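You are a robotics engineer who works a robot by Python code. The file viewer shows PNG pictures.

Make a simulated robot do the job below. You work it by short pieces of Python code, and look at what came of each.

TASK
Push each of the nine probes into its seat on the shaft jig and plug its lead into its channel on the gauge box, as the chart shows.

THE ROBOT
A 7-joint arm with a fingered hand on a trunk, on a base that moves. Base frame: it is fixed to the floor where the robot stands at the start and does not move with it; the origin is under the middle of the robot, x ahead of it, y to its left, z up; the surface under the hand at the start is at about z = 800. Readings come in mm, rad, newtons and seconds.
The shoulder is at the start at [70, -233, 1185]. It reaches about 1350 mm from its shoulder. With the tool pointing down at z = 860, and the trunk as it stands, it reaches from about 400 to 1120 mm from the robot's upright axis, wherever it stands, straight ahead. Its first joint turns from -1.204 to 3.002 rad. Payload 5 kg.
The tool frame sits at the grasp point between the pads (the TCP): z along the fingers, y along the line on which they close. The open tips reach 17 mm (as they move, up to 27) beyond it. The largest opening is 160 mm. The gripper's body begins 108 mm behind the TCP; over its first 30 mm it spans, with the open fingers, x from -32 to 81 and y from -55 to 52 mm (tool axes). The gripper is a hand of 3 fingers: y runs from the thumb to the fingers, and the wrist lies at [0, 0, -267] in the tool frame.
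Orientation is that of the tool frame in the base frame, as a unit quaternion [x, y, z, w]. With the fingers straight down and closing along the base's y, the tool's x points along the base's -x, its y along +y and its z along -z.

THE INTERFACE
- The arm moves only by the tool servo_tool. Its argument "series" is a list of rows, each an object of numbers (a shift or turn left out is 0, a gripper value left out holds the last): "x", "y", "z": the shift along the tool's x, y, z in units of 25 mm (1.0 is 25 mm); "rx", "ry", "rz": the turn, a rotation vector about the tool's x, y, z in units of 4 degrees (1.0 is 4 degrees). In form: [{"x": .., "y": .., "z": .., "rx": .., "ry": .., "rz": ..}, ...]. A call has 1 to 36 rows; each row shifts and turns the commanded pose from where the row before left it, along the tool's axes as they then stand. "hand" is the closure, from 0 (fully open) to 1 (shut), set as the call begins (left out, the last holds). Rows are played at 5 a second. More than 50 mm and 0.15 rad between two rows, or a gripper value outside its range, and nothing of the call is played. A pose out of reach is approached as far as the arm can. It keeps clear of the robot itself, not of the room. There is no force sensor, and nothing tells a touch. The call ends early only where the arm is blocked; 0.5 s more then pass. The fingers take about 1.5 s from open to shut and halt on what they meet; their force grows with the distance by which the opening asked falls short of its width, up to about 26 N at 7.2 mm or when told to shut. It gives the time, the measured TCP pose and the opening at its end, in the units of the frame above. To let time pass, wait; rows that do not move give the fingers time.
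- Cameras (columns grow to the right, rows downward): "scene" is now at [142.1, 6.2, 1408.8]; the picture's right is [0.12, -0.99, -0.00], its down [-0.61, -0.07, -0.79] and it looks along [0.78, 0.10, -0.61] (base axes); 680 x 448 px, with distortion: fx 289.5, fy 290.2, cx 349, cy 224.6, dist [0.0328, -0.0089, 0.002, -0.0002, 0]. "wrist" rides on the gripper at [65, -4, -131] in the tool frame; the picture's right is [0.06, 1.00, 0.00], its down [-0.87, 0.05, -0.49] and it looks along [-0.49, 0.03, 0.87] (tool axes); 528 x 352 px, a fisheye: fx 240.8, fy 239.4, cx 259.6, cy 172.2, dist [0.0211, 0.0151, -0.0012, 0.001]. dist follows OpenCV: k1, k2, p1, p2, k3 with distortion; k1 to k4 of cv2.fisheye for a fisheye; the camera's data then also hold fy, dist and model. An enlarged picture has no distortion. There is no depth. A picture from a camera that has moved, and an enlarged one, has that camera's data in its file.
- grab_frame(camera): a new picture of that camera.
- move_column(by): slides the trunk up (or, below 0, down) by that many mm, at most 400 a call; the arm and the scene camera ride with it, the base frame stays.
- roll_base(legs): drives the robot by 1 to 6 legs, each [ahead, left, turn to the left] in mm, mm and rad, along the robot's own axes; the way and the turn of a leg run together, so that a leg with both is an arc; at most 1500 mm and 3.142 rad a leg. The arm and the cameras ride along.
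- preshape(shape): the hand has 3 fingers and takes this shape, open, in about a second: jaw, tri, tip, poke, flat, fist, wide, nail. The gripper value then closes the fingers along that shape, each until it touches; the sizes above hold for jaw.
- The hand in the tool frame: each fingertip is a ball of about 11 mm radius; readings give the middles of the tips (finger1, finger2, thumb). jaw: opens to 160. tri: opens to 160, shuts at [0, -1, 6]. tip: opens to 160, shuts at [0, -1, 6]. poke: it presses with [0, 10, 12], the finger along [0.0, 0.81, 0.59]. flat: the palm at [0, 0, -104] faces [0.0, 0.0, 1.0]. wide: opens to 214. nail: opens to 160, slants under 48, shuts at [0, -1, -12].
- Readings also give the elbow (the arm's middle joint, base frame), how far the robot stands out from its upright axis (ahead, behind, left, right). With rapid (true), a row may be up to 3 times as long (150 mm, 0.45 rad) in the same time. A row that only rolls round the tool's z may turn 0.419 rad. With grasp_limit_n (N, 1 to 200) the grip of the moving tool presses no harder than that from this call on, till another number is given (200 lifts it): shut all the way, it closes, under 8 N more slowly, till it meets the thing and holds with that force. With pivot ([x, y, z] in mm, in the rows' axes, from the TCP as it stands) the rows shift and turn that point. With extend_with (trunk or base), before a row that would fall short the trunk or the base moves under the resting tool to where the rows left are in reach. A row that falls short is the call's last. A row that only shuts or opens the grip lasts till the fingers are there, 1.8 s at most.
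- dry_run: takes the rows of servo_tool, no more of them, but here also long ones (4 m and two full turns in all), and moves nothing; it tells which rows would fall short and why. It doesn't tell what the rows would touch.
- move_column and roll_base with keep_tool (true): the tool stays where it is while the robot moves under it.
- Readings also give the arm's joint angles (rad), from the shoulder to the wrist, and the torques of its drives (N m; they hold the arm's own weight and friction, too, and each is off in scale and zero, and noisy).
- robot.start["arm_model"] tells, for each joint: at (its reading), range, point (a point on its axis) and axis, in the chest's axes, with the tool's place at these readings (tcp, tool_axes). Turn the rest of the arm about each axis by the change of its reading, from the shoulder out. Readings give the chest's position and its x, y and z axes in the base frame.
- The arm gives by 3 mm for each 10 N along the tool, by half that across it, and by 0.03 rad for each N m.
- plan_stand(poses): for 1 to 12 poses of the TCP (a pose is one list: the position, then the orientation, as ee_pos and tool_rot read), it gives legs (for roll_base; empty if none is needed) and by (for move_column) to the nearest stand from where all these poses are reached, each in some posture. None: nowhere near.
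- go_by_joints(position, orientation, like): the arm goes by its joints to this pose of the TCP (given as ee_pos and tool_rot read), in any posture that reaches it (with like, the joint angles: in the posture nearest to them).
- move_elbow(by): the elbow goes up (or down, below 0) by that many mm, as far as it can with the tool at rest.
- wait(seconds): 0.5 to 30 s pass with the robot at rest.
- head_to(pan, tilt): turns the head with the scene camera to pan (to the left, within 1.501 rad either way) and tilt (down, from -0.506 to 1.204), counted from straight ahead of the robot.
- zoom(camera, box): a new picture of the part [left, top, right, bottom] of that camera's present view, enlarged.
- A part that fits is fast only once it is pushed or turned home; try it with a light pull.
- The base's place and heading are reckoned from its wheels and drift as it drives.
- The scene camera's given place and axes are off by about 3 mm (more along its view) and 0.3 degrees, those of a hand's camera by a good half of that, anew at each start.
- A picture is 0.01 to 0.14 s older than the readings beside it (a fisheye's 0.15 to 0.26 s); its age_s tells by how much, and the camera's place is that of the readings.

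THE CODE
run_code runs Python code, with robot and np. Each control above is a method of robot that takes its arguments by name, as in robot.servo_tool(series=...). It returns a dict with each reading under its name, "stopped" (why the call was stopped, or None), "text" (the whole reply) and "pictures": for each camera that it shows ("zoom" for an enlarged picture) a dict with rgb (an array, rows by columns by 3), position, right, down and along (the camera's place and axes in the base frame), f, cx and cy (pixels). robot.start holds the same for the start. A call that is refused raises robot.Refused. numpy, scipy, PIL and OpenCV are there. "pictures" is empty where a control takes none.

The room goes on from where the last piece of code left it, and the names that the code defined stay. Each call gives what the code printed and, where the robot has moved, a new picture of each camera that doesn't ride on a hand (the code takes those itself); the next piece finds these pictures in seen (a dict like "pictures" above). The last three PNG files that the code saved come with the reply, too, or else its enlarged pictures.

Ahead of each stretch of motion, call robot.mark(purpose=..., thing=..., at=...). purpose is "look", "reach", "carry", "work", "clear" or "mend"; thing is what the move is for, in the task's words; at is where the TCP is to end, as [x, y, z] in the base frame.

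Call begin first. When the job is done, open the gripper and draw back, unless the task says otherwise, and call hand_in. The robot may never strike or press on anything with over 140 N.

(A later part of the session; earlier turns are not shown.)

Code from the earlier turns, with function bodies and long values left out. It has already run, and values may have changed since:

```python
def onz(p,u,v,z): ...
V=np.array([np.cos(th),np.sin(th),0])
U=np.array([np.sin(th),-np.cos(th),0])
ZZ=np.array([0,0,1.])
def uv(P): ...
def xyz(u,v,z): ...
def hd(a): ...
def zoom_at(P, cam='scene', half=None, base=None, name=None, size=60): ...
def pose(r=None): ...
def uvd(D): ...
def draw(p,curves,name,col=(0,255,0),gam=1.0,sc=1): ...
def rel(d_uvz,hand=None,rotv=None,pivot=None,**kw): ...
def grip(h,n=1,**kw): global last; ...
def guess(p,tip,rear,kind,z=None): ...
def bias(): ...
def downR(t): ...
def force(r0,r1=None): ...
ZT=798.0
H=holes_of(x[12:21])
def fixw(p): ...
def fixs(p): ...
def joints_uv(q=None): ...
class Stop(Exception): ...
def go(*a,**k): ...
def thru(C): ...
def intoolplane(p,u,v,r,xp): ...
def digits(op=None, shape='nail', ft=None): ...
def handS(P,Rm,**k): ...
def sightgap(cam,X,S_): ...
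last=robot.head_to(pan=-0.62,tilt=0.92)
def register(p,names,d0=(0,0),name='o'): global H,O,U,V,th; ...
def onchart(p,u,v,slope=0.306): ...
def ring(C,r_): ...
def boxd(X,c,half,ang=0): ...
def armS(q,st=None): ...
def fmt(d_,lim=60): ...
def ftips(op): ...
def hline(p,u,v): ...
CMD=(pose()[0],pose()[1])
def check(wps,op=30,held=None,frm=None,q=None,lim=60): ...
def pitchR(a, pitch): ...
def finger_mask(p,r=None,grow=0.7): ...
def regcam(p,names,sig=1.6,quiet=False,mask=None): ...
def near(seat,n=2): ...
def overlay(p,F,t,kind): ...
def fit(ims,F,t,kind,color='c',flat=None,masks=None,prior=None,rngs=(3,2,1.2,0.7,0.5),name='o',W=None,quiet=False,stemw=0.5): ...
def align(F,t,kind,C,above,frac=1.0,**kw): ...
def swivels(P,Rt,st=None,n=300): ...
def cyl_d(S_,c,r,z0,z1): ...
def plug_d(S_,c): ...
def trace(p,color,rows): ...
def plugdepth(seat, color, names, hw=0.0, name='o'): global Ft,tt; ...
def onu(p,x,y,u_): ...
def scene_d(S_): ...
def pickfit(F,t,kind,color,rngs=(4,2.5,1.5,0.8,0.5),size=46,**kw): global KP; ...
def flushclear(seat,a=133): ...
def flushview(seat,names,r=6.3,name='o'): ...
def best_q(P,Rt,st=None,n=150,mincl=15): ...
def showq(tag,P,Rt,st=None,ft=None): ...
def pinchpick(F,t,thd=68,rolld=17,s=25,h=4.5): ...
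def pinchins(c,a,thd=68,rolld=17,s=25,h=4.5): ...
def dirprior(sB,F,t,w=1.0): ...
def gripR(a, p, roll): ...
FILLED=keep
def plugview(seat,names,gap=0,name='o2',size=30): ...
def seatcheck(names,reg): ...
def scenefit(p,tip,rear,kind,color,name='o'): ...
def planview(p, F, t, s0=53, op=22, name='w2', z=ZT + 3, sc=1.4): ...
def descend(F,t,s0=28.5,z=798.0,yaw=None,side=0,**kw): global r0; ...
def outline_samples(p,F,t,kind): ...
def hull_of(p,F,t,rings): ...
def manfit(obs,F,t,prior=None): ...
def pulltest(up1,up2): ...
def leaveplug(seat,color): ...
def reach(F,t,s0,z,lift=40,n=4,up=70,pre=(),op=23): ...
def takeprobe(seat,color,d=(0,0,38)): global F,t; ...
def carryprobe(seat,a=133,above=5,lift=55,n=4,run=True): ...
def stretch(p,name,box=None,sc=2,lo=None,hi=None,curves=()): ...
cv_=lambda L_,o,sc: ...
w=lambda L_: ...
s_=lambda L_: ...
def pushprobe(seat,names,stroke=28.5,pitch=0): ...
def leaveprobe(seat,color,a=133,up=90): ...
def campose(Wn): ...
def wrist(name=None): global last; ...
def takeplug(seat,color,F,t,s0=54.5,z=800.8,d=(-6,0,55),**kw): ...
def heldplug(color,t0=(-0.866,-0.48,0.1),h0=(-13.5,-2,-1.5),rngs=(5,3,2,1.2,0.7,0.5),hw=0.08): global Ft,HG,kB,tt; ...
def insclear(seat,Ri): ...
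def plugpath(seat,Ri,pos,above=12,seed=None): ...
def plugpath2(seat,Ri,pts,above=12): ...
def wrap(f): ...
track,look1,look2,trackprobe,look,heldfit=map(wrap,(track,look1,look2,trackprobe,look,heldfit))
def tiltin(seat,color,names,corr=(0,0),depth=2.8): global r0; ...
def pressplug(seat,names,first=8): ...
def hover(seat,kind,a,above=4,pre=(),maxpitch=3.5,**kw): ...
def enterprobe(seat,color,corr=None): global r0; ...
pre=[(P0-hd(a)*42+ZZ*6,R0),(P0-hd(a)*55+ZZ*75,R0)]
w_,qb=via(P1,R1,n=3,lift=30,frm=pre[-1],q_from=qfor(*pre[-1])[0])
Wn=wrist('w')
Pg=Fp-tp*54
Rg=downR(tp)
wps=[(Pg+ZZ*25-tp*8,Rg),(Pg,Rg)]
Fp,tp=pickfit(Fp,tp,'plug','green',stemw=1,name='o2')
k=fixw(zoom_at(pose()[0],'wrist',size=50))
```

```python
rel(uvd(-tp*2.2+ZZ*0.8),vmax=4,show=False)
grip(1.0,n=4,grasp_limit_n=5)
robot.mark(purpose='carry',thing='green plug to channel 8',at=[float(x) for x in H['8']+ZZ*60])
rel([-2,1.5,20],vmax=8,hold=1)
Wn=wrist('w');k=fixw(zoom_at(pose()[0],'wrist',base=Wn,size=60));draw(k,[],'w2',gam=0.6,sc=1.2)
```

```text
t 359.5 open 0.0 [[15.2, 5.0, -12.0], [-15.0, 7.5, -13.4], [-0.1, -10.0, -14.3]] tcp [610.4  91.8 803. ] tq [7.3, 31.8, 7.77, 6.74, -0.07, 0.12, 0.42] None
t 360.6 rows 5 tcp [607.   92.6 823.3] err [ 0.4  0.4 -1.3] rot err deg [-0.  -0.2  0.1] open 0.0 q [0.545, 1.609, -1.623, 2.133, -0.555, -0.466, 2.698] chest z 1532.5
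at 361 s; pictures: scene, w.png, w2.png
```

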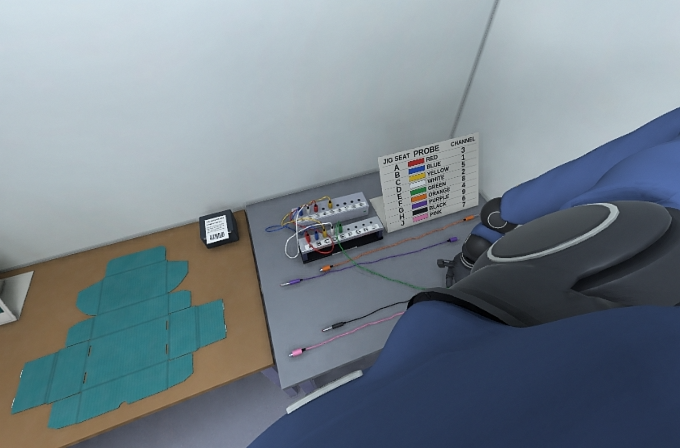

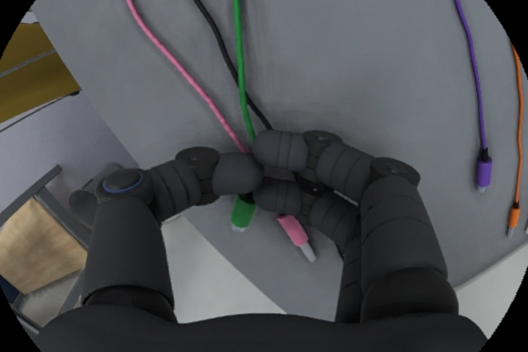

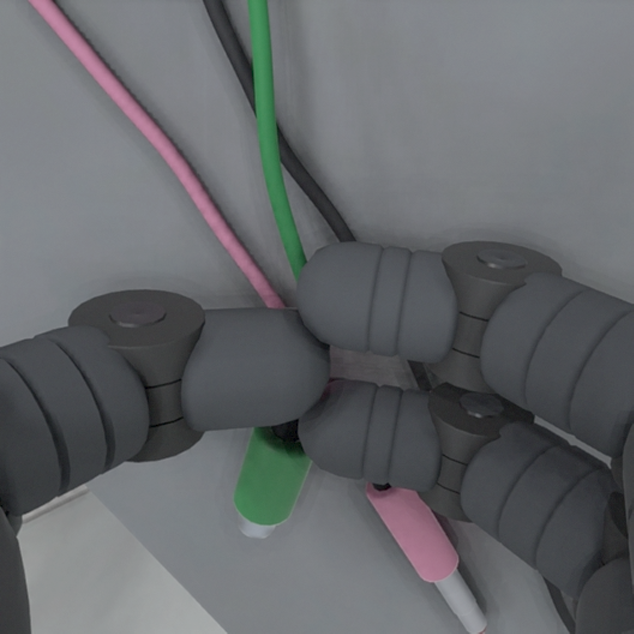

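```python
rel([-14,14,38],vmax=14,hold=2,grasp_limit_n=24);print(last['fingertips'])
F,t=heldplug('green',t0=(-0.88,-0.44,0.14),h0=(-14,-2,-2),hw=0.25)
Wn=wrist('w')
for a,pp,ro in [(75,32,-27),(90,30,-27),(105,30,-27),(115,30,-27),(115,24,-27)]:
    print(a,pp);insclear('8',gripR(a,pp,ro))
```

```text
t 362.2 rows 7 tcp [594.7 105.4 862.1] err [ 2.1 -0.7 -0.5] rot err deg [-0.  -0.2  0.1] open 0.0 q [0.578, 1.641, -1.566, 2.192, -0.658, -0.463, 2.759] chest z 1532.5
[[15.1, 1.5, -13.0], [-14.3, 4.4, -12.0], [0.0, -7.2, -14.5]]
fit F [623.9  61.8 856. ] t [0.486, -0.862, -0.144] yaw -60.6 n [0] ball [0] rms 0.00
in tool: F [-50.3 -20.2   3.8] t [-0.886, -0.443, 0.141] roll -26.6 tilt 8.1 dist [('12.1', 's 69.9'), ('11.2', 's 45.0'), ('15.5', 's 52.9')]
hinge [-14.  -2.  -2.]
75 32
 lean [ -5.6 -23.2] tilted {'plugs': 17} home {'box': 34, 'probes': 35, 'plugs': 25}
90 30
 lean [  0.4 -21.9] tilted {'plugs': 31} home {'box': 34}
105 30
 lean [  6. -21.] tilted {'chart': 31} home {'box': 34, 'chart': 28}
115 30
 lean [  9.5 -19.6] tilted {'chart': 17} home {'box': 34, 'chart': 14}
115 24
 lean [  7.  -14.2] tilted {'chart': 14} home {'box': 32, 'jig': 36, 'chart': 12}
at 362 s; pictures: scene, o.png, w.png
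```

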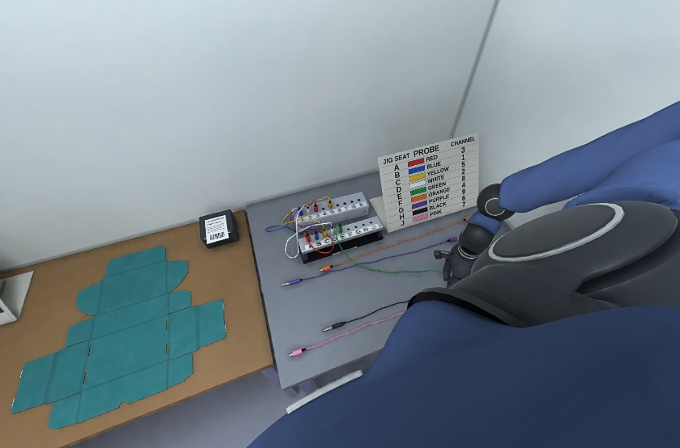

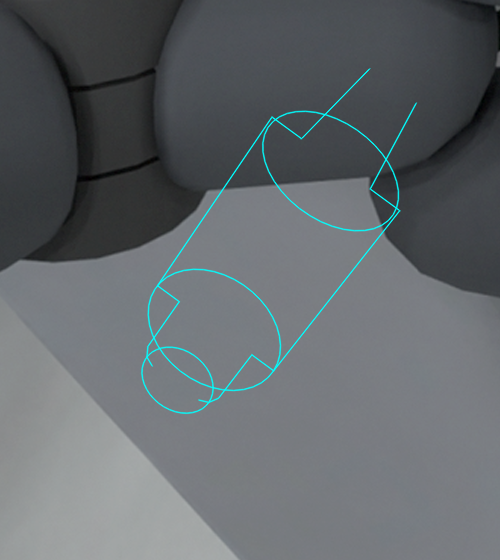

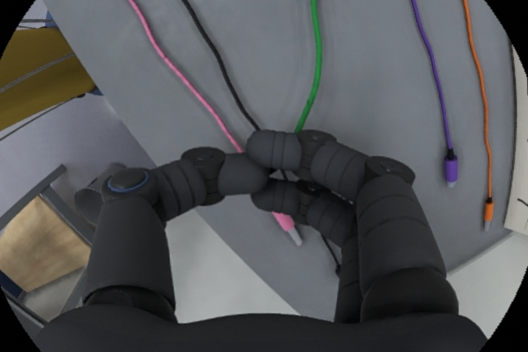

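```python
k=fixw(zoom_at(pose()[0],'wrist',base=Wn,size=70));draw(k,[],'w2',gam=0.55,sc=1.5)
p=fixs(zoom_at(xyz(520,170,820),'scene',size=200));draw(p,[],'s',gam=0.8,sc=1.3)
```

```text
at 362 s; pictures: w2.png, s.png
```

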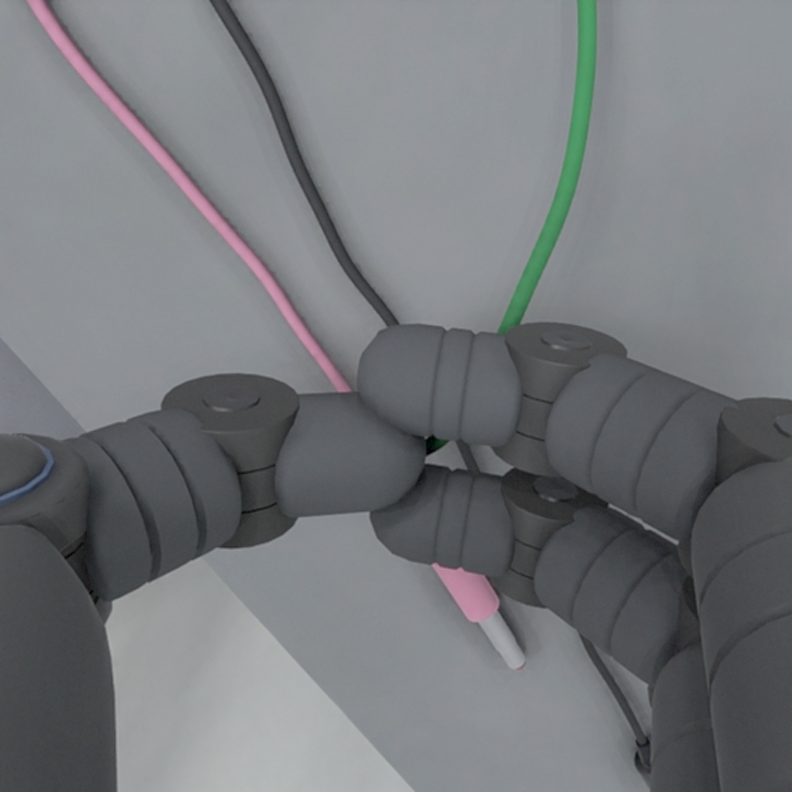

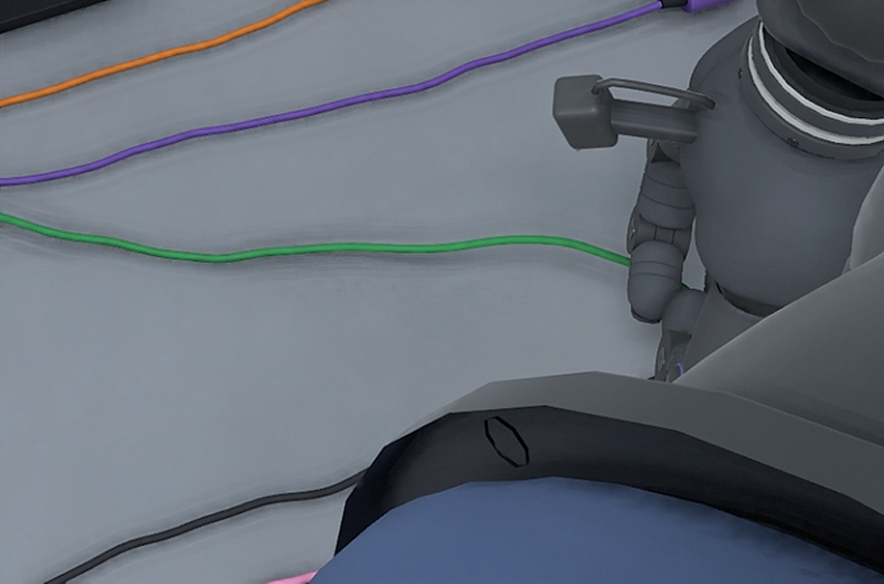

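```python
go([(xyz(575,122,885),downR(hd(-28))),(xyz(490,195,900),downR(hd(-15)))],vmax=22,hold=2);print(last['fingertips'])
Wn=wrist();k=fixw(zoom_at(pose()[0],'wrist',base=Wn,size=60));draw(k,[],'w2',gam=0.55,sc=1.3)
p=fixs(zoom_at(pose()[0]-ZZ*15,'scene',size=90));draw(p,[],'s',gam=0.7,sc=1.3)
```

```text
t 364.7 rows 10 tcp [491.3 195.3 898.5] err [ 1.3  0.3 -1.5] rot err deg [ 0.1 -0.4 -0.3] open 0.0 q [0.841, 1.466, -1.538, 2.22, -1.021, -0.468, 2.721] chest z 1530.5
[[14.9, 5.3, -11.8], [-15.2, 5.7, -12.3], [0.0, -7.2, -14.5]]
at 367 s; pictures: scene, w2.png, s.png
```

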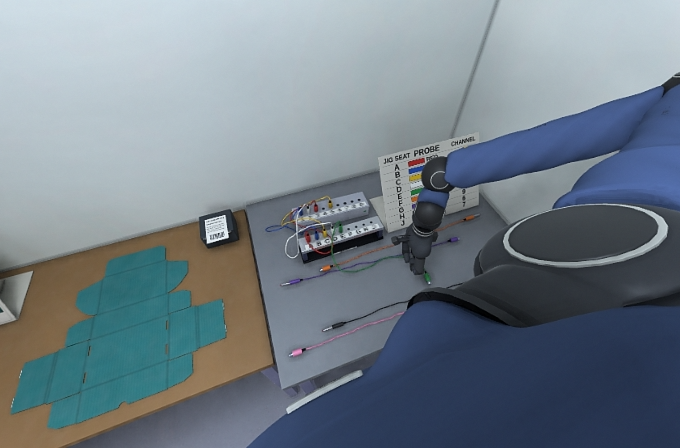

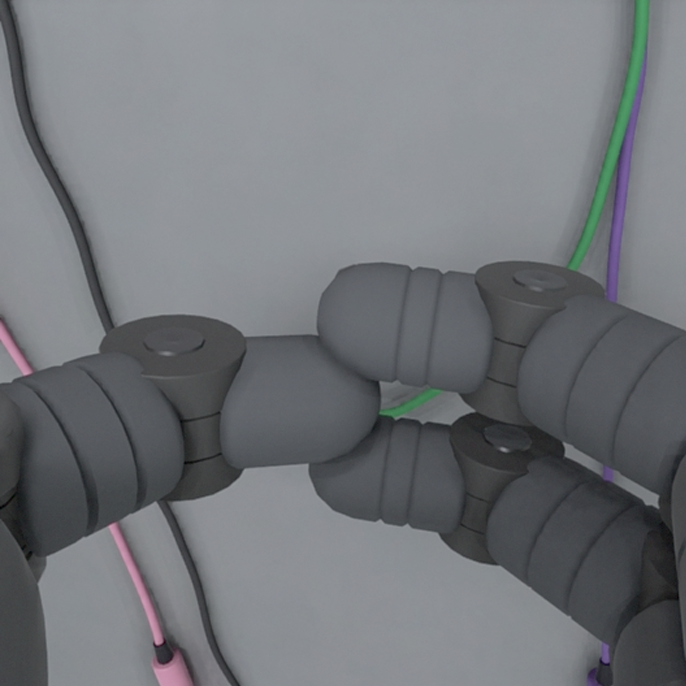

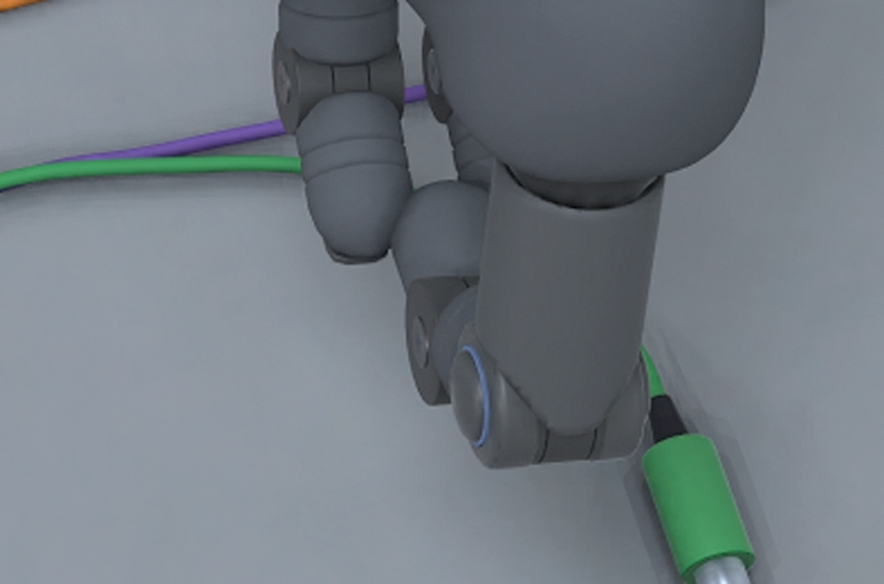

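```python
p=fixs(zoom_at(xyz(555,175,806),'scene',size=70));draw(p,[],'s',gam=0.8,sc=1.3)
p2=fixs(zoom_at(pose()[0]-ZZ*15,'scene',size=90))
F0=onz(p2,715/1.3,560/1.3,ZT+8);Rr=onz(p2,659/1.3,397/1.3,ZT+8);t0=(F0-Rr)/np.linalg.norm(F0-Rr)
Fp,tp=fit([p],F0,t0,'plug','green',flat=ZT+8,rngs=(5,3,2,1.2,0.7),stemw=1)
hg=Fp-41*tp;print(uv(hg))
for y_ in (-40,-50,-60,-70):
    Rg=downR(hd(y_));Pg=hg-Rg@np.array([-14,-2,0]);Pg[2]=800
    go([(Pg+ZZ*50,Rg),(Pg,Rg)],dry=True)
```

```text
fit F [551.5 146.2 806. ] t [-0.199, -0.98, 0.0] yaw -101.5 n [161] ball [0] rms 0.16
[559.6 186.4 806. ]
dry 6 every row is in reach
fingertips at the last pose, as now bent (base frame): [[766.0, -116.0, 812.0], [751.0, -142.0, 812.0], [749.0, -124.0, 813.0]]
dry 8 every row is in reach
fingertips at the last pose, as now bent (base frame): [[770.0, -120.0, 812.0], [750.0, -143.0, 812.0], [751.0, -124.0, 813.0]]
dry 9 would fall short: row 7 (row 7: joint 5, 7 at its end (1 is at the shoulder); short by 15.0 mm and 0.105 rad; another posture of the arm reaches the last pose; with extend_with the robot looks for a place from which the rows are in reach)
fingertips at the last pose, as now bent (base frame): [[772.0, -124.0, 812.0], [749.0, -144.0, 812.0], [754.0, -126.0, 813.0]]
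dry 10 would fall short: row 6, 7, 8 (row 6: joint 5, 7 at its end (1 is at the shoulder); short by 8.0 mm and 0.105 rad; another posture of the arm reaches the last pose; with extend_with the robot looks for a place from which the rows are in reach)
fingertips at the last pose, as now bent (base frame): [[774.0, -129.0, 812.0], [748.0, -144.0, 812.0], [756.0, -127.0, 813.0]]
at 372 s; pictures: scene, s.png, o.png
```

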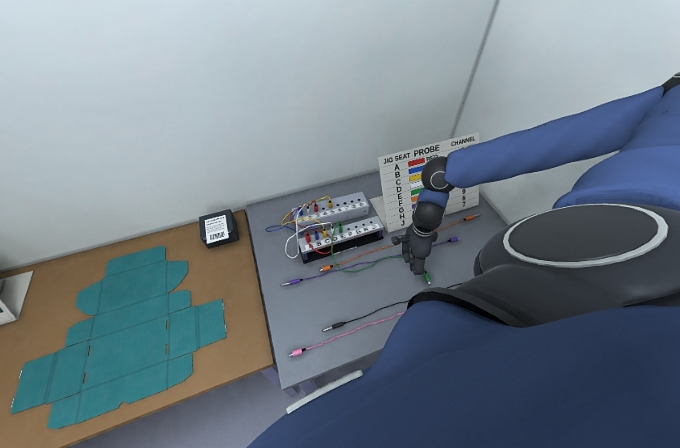

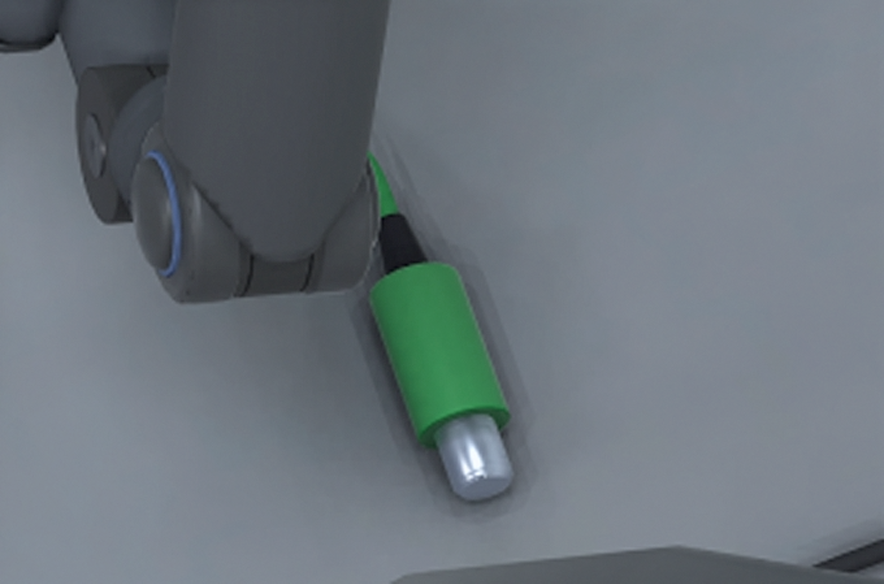

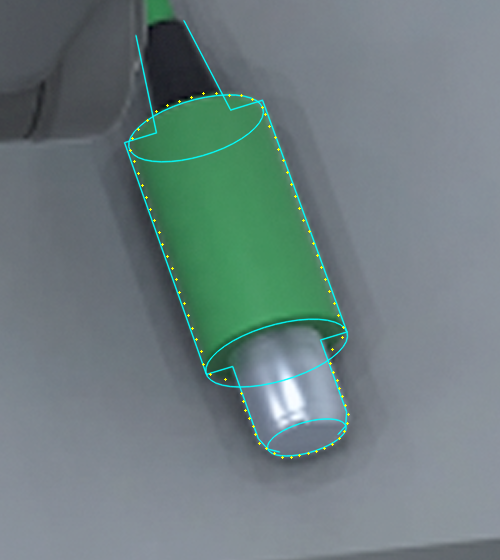

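```python
Rg=downR(hd(-42));off=30.5*hd(48)
T=lambda u_,v_,z_:xyz(u_,v_,z_)+off
wps=[(T(520,157,850),Rg),(T(524,157,806),Rg),(T(550,146,805.5),Rg),(T(577,148,805.5),Rg)]
check(wps,op=38,lim=80)
robot.mark(purpose='mend',thing='turn the dropped green plug so it can be gripped',at=[float(x) for x in wps[-1][0]])
go(wps[:2],hand=0.765,vmax=25,hold=1,grasp_limit_n=24);print(last['fingertips'])
k=fixw(zoom_at(pose()[0],'wrist',size=70));draw(k,[],'w2',gam=0.6,sc=1.2)
```

```text
rows 8 hand {'table': 1} arm {'side': 66} joint margin 0.05 q end [-0.14, 1.5, -0.77, 2.01, -0.74, -0.41, 2.84] elbow [ 852.   -9. 1463.]
t 374.3 rows 8 tcp [545.4 180.5 805.1] err [ 1.   0.9 -0.9] rot err deg [-0.1 -0.2  0.3] open 37.1 q [0.693, 1.452, -1.595, 2.053, -0.764, -0.469, 2.967] chest z 1530.5
[[15.2, 28.9, -11.9], [-15.9, 28.7, -12.5], [0.1, -31.8, -12.7]]
at 374 s; pictures: scene, w2.png
```

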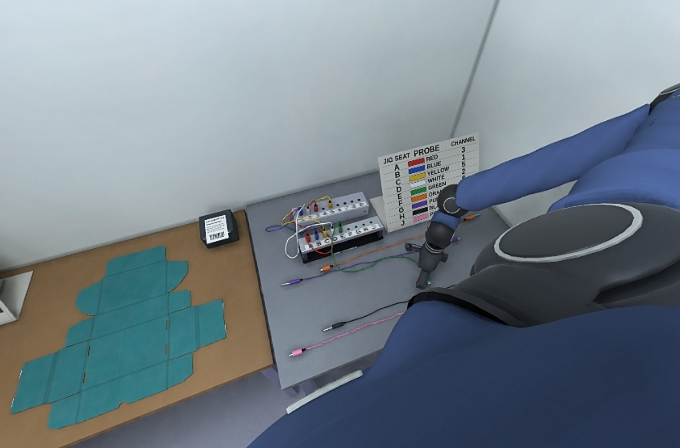

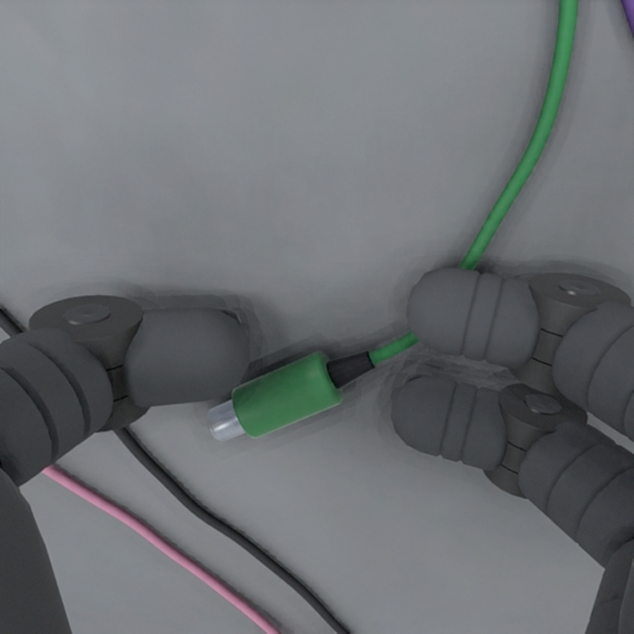

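```python
r0=last
go(wps[2:],vmax=10,hold=1);print(force(r0))
k=fixw(zoom_at(pose()[0],'wrist',size=70));draw(k,[],'w2',gam=0.6,sc=1.2)
```

```text
t 376.1 rows 8 tcp [598.7 170.7 806.1] err [1.3 0.  0.6] rot err deg [-0.3 -0.  -0.1] open 37.1 q [0.656, 1.522, -1.6, 2.018, -0.689, -0.405, 2.88] chest z 1531.8
[-0.2 -0.1  0.2]
at 376 s; pictures: scene, w2.png
```

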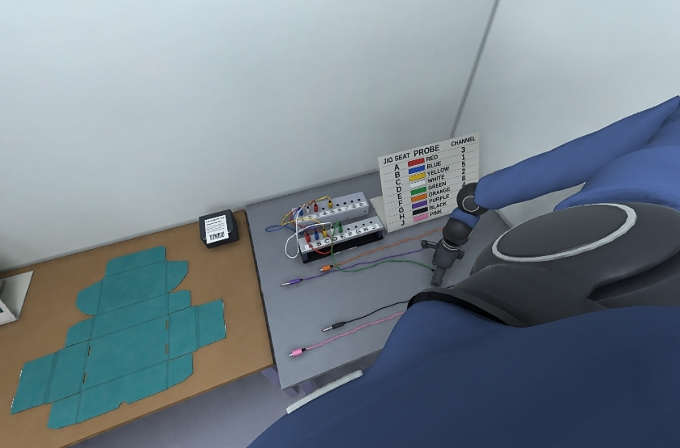

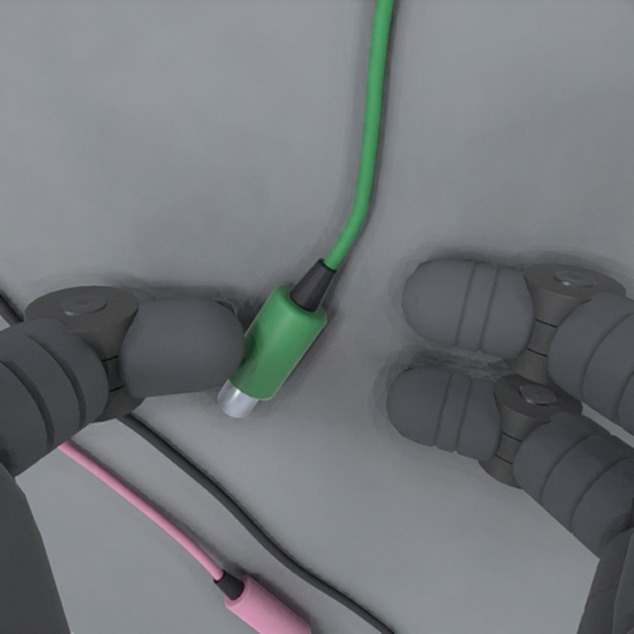

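```python
wrist();P,Rm=pose()
Fp,tp=guess(k,(232/1.2,408/1.2),(330/1.2,267/1.2),'plug');Fp,tp=pickfit(Fp,tp,'plug','green',stemw=1)
hg=Fp-41*tp;print('hinge',Rm.T@(hg-P),[np.round(Rm.T@(onz(k,x/1.2,y/1.2,ZT+3)-P),1).tolist() for x,y in [(358,220),(368,170),(375,100)]])
Rg=downR(hd(-47));b=bias();b[2]=0;Pg=hg-Rg@np.array([-14,-4,0])-b;Pg[2]=805
robot.mark(purpose='reach',thing='green plug',at=[float(Pg[0]),float(Pg[1]),799.0])
go([(Pg,Rg)],vmax=14,hold=1)
Fp,tp=pickfit(Fp,tp,'plug','green',stemw=1);P,Rm=pose();print('hinge',Rm.T@(Fp-41*tp-P))
k=fixw(zoom_at(pose()[0],'wrist',size=55));draw(k,[],'w2',gam=0.6,sc=1.2)
```

```text
fit F [599.8 146.2 806. ] t [0.307, -0.952, 0.0] yaw -72.1 n [123] ball [0] rms 0.14
hinge [18.2  2.3 -3.3] [[28.0, 8.6, 1.7], [40.2, 9.9, 1.7], [55.5, 9.9, 1.7]]
t 377.5 rows 5 tcp [580.3 197.3 803.8] err [ 1.5 -0.2 -1.2] rot err deg [ 0.1 -0.1 -0.1] open 37.1 q [0.675, 1.482, -1.567, 1.998, -0.747, -0.403, 2.998] chest z 1531.8
fit F [599.4 145.4 806. ] t [0.295, -0.955, 0.0] yaw -72.8 n [134] ball [0] rms 0.13
hinge [-14.2  -4.5  -3.9]
at 378 s; pictures: scene, o.png, w2.png
```

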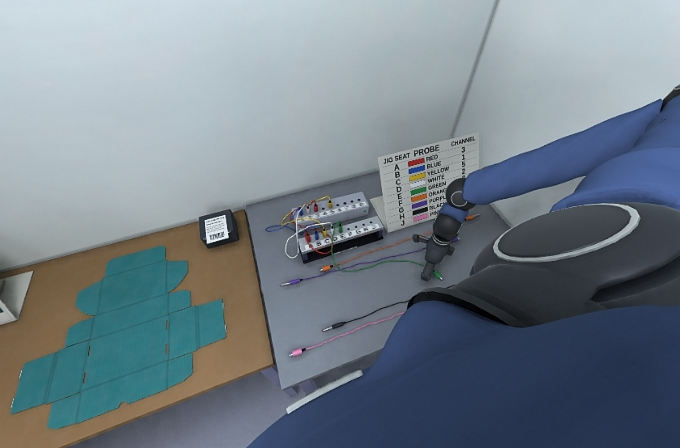

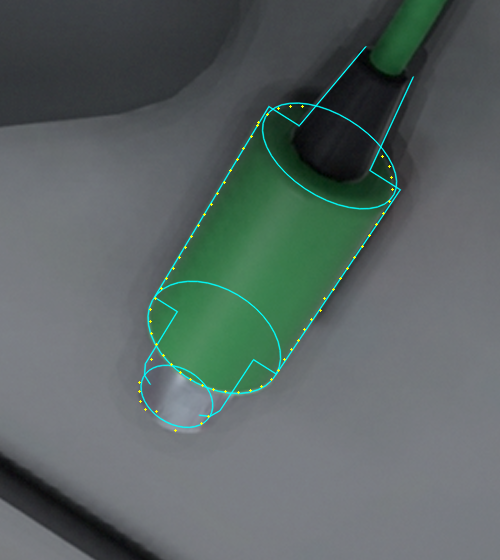

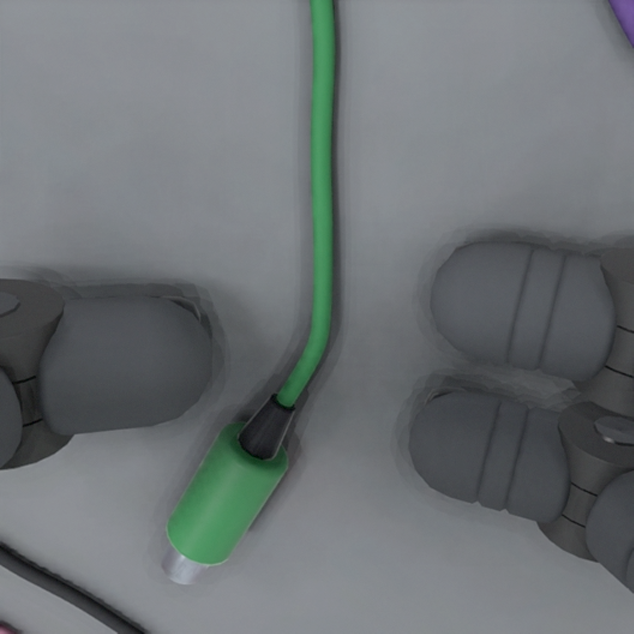

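```python
r0=last
rel([0,0,-5.3],vmax=4,hold=0,hand=0.85);print(force(r0))
grip(1.0,n=4,grasp_limit_n=5)
robot.mark(purpose='carry',thing='green plug to channel 8',at=[float(x) for x in H['8']+ZZ*60])
Rg=CMD[1]
rel([0,0,14],vmax=8,ease=False,show=False)
go([(CMD[0]+ZZ*22-U*4+V*4,downR(hd(-42)))],vmax=12,hold=2,grasp_limit_n=22);print(last['fingertips'])
F,t=heldplug('green',t0=(-0.86,-0.49,0.12),h0=(-14,-3,-2),hw=0.25)
Wn=wrist('w')
```

```text
t 378.6 rows 3 tcp [581.8 197.9 797.8] err [ 2.9  0.4 -1.9] rot err deg [ 0.1 -0.2  0.1] open 23.9 q [0.67, 1.473, -1.569, 1.988, -0.74, -0.401, 2.993] chest z 1531.8
[ 0.1  0.6 -0.8]
t 380.4 open 0.0 [[15.0, 4.5, -10.7], [-15.1, 6.0, -11.1], [0.1, -9.5, -12.7]] tcp [580.9 197.7 798.3] tq [12.57, 28.44, 10.85, 5.46, -0.11, 0.21, 0.48] None
t 382.9 rows 6 tcp [575.6 203.4 834.7] err [ 0.8  1.8 -1. ] rot err deg [ 0.3  0.  -0.2] open 0.0 q [0.696, 1.511, -1.534, 2.044, -0.806, -0.393, 2.944] chest z 1531.8
[[15.4, 4.5, -11.6], [-14.6, 4.8, -11.2], [0.1, -9.5, -12.7]]
fit F [596.2 149.9 828.8] t [0.244, -0.949, -0.2] yaw -75.6 n [96] ball [0] rms 0.09
in tool: F [-48.9 -26.5   4.5] t [-0.818, -0.542, 0.195] roll -33.5 tilt 11.3 dist [('9.9', 's 72.6'), ('9.6', 's 48.1'), ('14.7', 's 52.7')]
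hinge [-15.4  -4.3  -3.5]
at 383 s; pictures: scene, o.png, w.png
```

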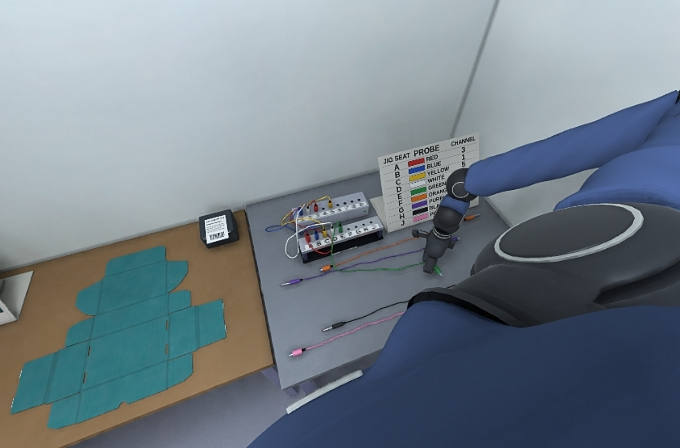

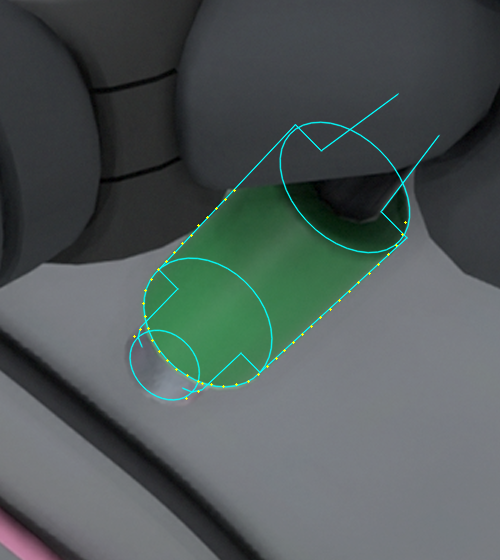

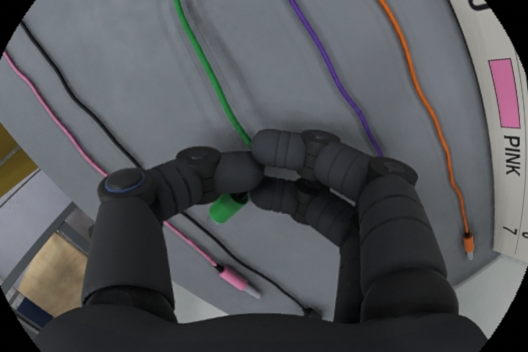

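```python
Ri=gripR(105,28,-31);insclear('8',Ri)
wps=plugpath2('8',Ri,[(470,290,1000,150,80,-8),(350,390,1190,148,66,-20),(280,470,1350,140,52,-30),(290,490,1200,128,38,-31),(350,505,1040,112,30,-31)])
go(wps,dry=True,wmax=0.148)
```

```text
lean [  1.9 -16.8] tilted {'chart': 29} home {'box': 31, 'chart': 28}
rows 29 hand {'table': 49, 'box': 52, 'jig': 69, 'chart': 29, 'plugs': 46} arm {'side': 71, 'chart': 119} joint margin 0.08 q end [0.58, 1.25, -1.42, 1.82, 0.41, -0.51, 2.34] elbow [ 789.   83. 1360.]
dry 29 every row is in reach
fingertips at the last pose, as now bent (base frame): [[1094.0, 83.0, 949.0], [1090.0, 63.0, 927.0], [1082.0, 82.0, 932.0]]
at 383 s; pictures: scene
```

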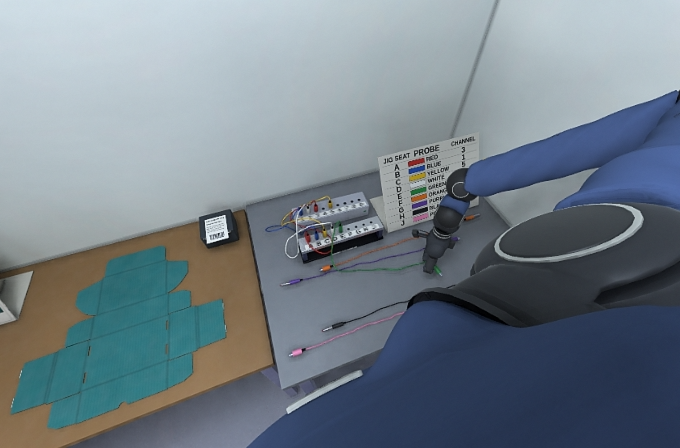

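```python
import inspect
print(pose())
print(len(wps))
for w in wps: print(uv(w[0]) if hasattr(w,'__len__') else w)
```

```text
(array([ 764.3, -151.3,  833.6]), array([[ 0.5,  0.9,  0. ],
       [ 0.9, -0.5,  0. ],
       [ 0. ,  0. , -1. ]]))
7
[ 470.  290. 1000.]
[ 350.  390. 1190.]
[ 280.  470. 1350.]
[ 290.  490. 1200.]
[ 350.  505. 1040.]
[408.6 572.9 965.2]
[408.6 572.9 930.2]
at 383 s; pictures: none, as the robot has not moved
```

```python
go(wps,hold=2,wmax=0.148)
print(last['opening'] if 'opening' in last else '')
F,t,_=track('8',['7','9','6'])
```

```text
t 389.2 rows 31 tcp [410.8 573.  929.7] err [ 2.2  0.1 -0.5] rot err deg [-0.1 -0.3 -0.2] open 0.0 q [0.579, 1.25, -1.414, 1.826, 0.419, -0.52, 2.327] chest z 1535.8
0.0
  reg ['9'] shift [-0.4  2.7  0.7] max res 0.1
tip-hole [ 1.8  5.3 10.6] lean [  2.  -16.2] hinge-hole [-0.  20.  60.5]
at 389 s; pictures: scene, o.png
```

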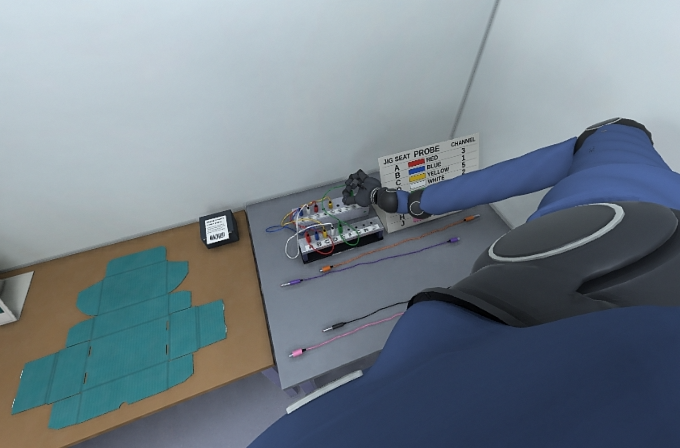

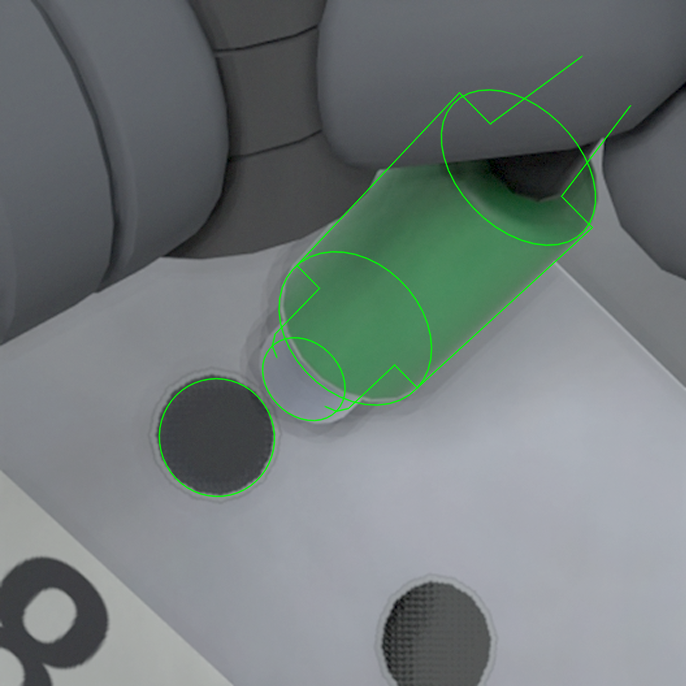

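```python
from PIL import Image
w=robot.grab_frame(camera='wrist')['pictures']['wrist']
Image.fromarray(w['rgb']).resize((1056,704),Image.LANCZOS).save('w.png')
z=robot.zoom(camera='scene',box=[260,160,420,290])['pictures']['zoom']
Image.fromarray(z['rgb']).save('z.png')
```

```text
at 389 s; pictures: w.png, z.png
```

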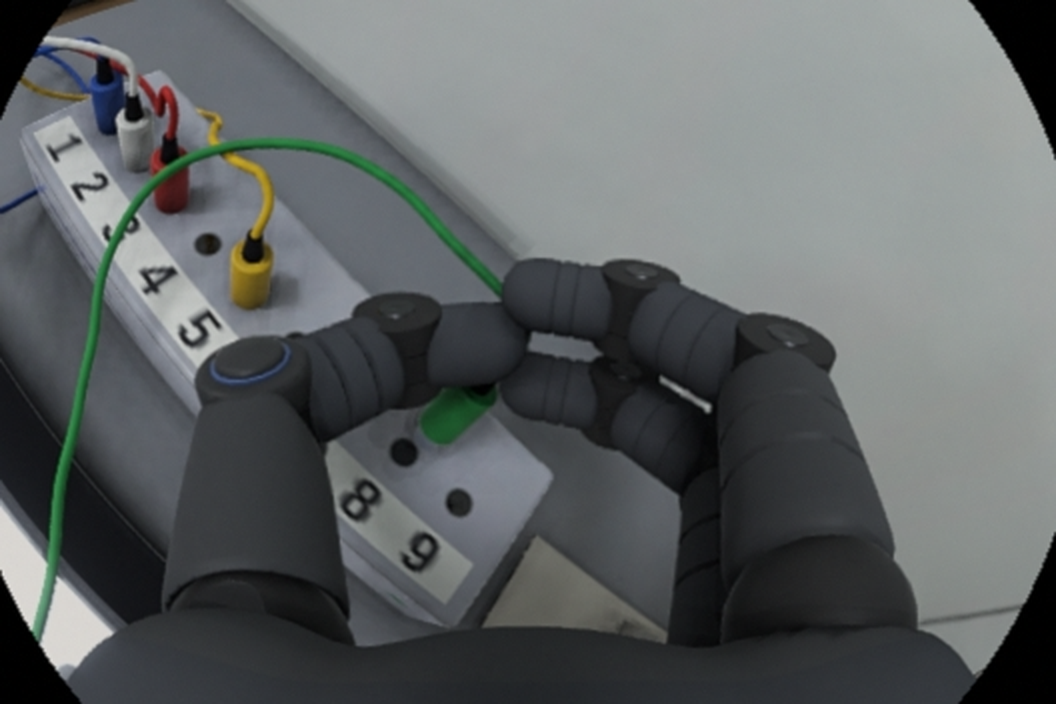

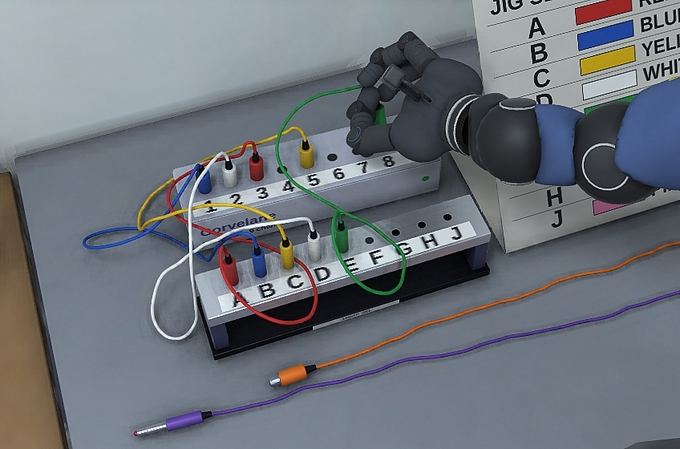

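```python
F,t,_=look1('8','green',['9','4'])
```

```text
reg ['9', '4'] shift [ 0.2  3.4 -1.5] max res 0.3
fit F [419.  556.8 878.5] t [0.034, -0.356, -0.934] yaw -84.6 n [119] ball [0] rms 0.11
in tool: F [-47.2 -26.    2.9] t [-0.817, -0.564, 0.12] roll -34.6 tilt 6.9 dist [('12.9', 's 69.8'), ('11.0', 's 45.6'), ('16.3', 's 49.5')]
tip-hole [ 2.1  4.6 11. ] lean [  1.9 -20.4] hinge off [-0.3  2.3  1.3] hinge [-13.7  -2.8  -2.1]
at 389 s; pictures: o.png
```

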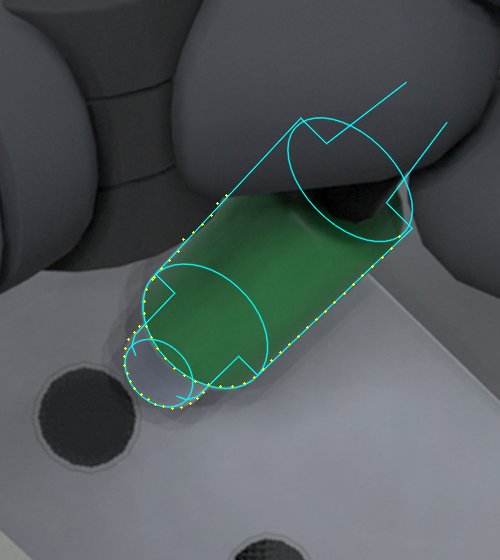

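```python
robot.mark(purpose='work',thing='push green plug into channel 8',at=[float(x) for x in H['8']+ZZ*42])
tip=F+t*11-H['8'];P0,R0=CMD
go([(P0-tip+ZZ*4,R0)],vmax=6,hold=1)
F,t,_=look1('8','green',['9','4'])
insclear('8',gripR(105,22,-33))
```

```text
t 390.7 rows 4 tcp [407.7 568.3 923.1] err [ 1.3 -0.  -0. ] rot err deg [-0.1 -0.2 -0.1] open 0.0 q [0.588, 1.241, -1.442, 1.822, 0.442, -0.524, 2.321] chest z 1536.3
  reg ['9', '4'] shift [ 0.9  2.8 -2.3] max res 0.1
fit F [416.1 551.2 871.4] t [0.037, -0.355, -0.934] yaw -84.1 n [120] ball [0] rms 0.12
in tool: F [-47.2 -25.9   3.1] t [-0.818, -0.562, 0.122] roll -34.5 tilt 7.0 dist [('12.8', 's 69.9'), ('11.1', 's 45.7'), ('16.3', 's 49.6')]
tip-hole [-0.7 -1.   3.9] lean [  2.1 -20.3] hinge off [-0.3  2.4  1.2] hinge [-13.7  -2.9  -1.9]
 lean [  2.4 -14.9] tilted {'box': 34, 'chart': 29} home {'box': 26, 'jig': 34, 'chart': 27}
at 391 s; pictures: scene, o.png
```

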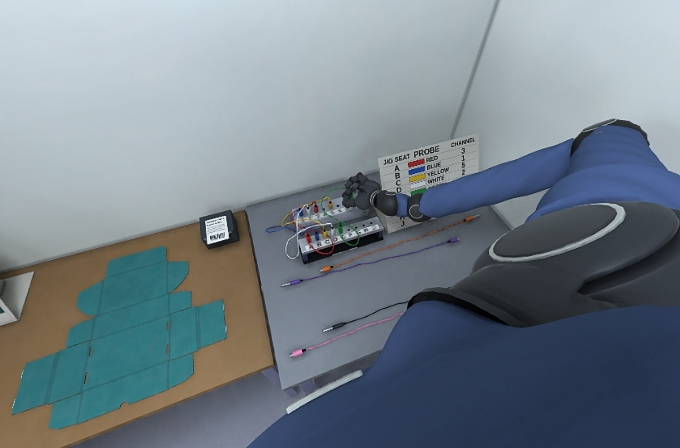

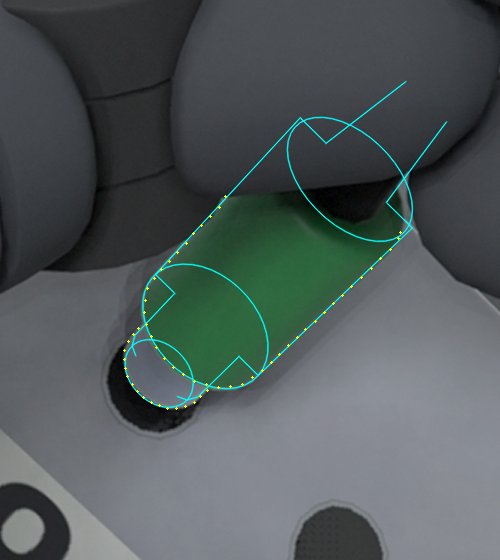

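```python
def dipin(seat,names,depth=4.0,corr=(0,0)):
    global r0
    tip=F+t*11-H[seat];D=-tip*np.array([1,1,0])+corr[0]*U+corr[1]*V
    r0=last;P0,R0=CMD
    go([(P0+D-ZZ*1.5,R0),(P0+D-ZZ*(tip[2]+depth),R0)],vmax=4,hold=1);f=force(r0);print(f)
    return track(seat,names)
F2,t2,_=dipin('8',['9','4'],depth=4.0)
```

```text
t 391.9 rows 5 tcp [407.9 569.2 915.6] err [ 0.7 -0.2  0.4] rot err deg [-0.  -0.2 -0.2] open 0.0 q [0.581, 1.232, -1.442, 1.808, 0.447, -0.518, 2.32] chest z 1536.3
[-0.3  1.8 -0.7]
  reg ['9', '4'] shift [ 2.4  3.  -0.7] max res 0.1
tip-hole [ 0.4  0.6 -2.4] lean [  2.1 -20.4] hinge-hole [-1.5 19.1 46.1]
at 392 s; pictures: scene, o.png
```

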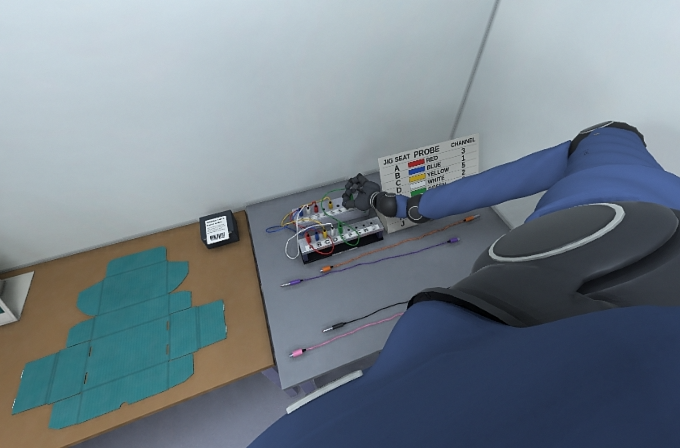

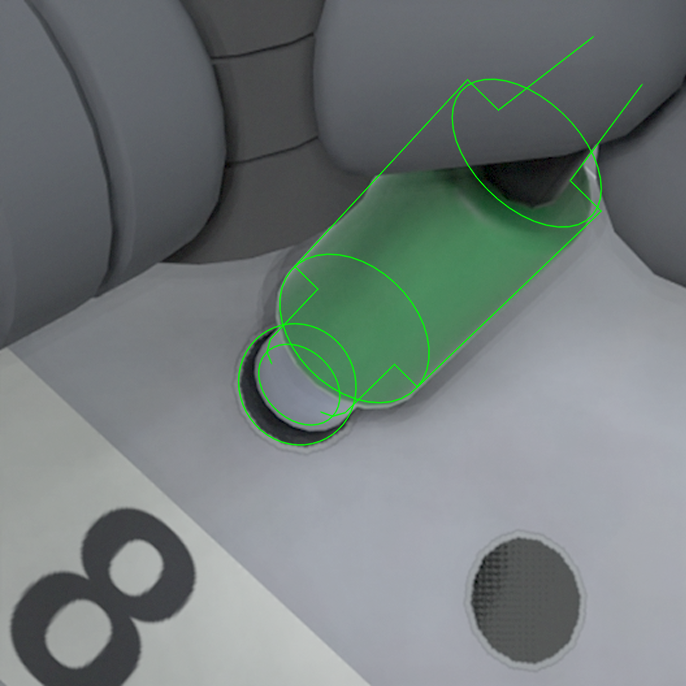

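```python
rel([0,-0.8,-2.2],vmax=3,hold=1);print(force(r0),last['fingertips'])
F2,t2,_=track('8',['9','4'])
```

```text
t 392.8 rows 4 tcp [408.  569.5 913.7] err [0.7 0.9 0.7] rot err deg [-0.  -0.2 -0.2] open 0.0 q [0.579, 1.23, -1.442, 1.806, 0.449, -0.517, 2.318] chest z 1536.4
[-0.   0.9  3. ] [[15.1, 4.1, -11.4], [-14.6, 4.8, -11.2], [0.7, -8.9, -11.5]]
  reg ['9', '4'] shift [-0.3  1.7 -0.5] max res 0.3
tip-hole [-0.6 -0.3 -3.9] lean [  2.1 -20.4] hinge-hole [-2.5 18.2 44.6]
at 393 s; pictures: scene, o.png
```

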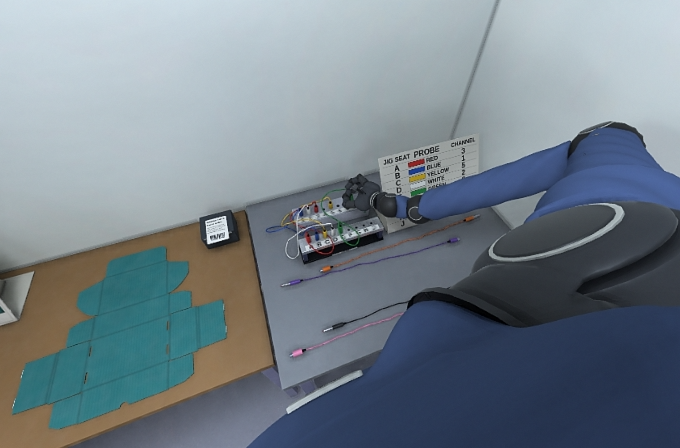

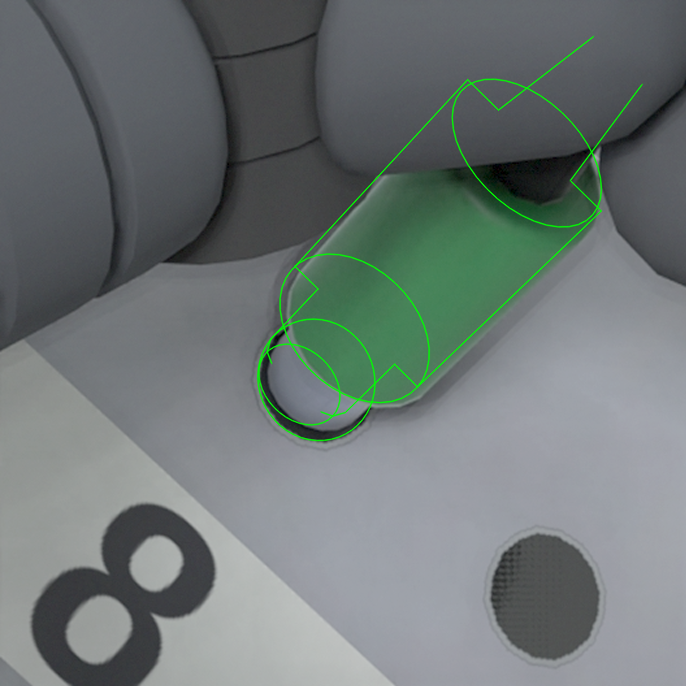

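```python
def hingeover(seat,names,F2,t2,sink=0.5):
    D=-(F2-41*t2-H[seat])*np.array([1,1,0]);P0,R0=CMD
    go([(P0+D*0.5+ZZ*0.5,R0),(P0+D-ZZ*sink,R0)],vmax=5,hold=1);print(force(r0),last['fingertips'])
    plugview(seat,names,gap=6)
hingeover('8',['9','4'],F2,t2)
```

```text
t 394.6 rows 7 tcp [410.4 550.4 914.6] err [0.7 0.1 2.1] rot err deg [ 0.1 -0.2 -0.1] open 0.0 q [0.555, 1.246, -1.445, 1.833, 0.483, -0.522, 2.3] chest z 1536.3
[-1.1  5.2 -0.4] [[15.1, 4.1, -11.4], [-14.6, 4.8, -11.2], [-0.5, -9.1, -13.0]]
  reg ['9', '4'] shift [ 0.4  3.  -2.4] max res 0.4
at 395 s; pictures: scene, o2.png
```

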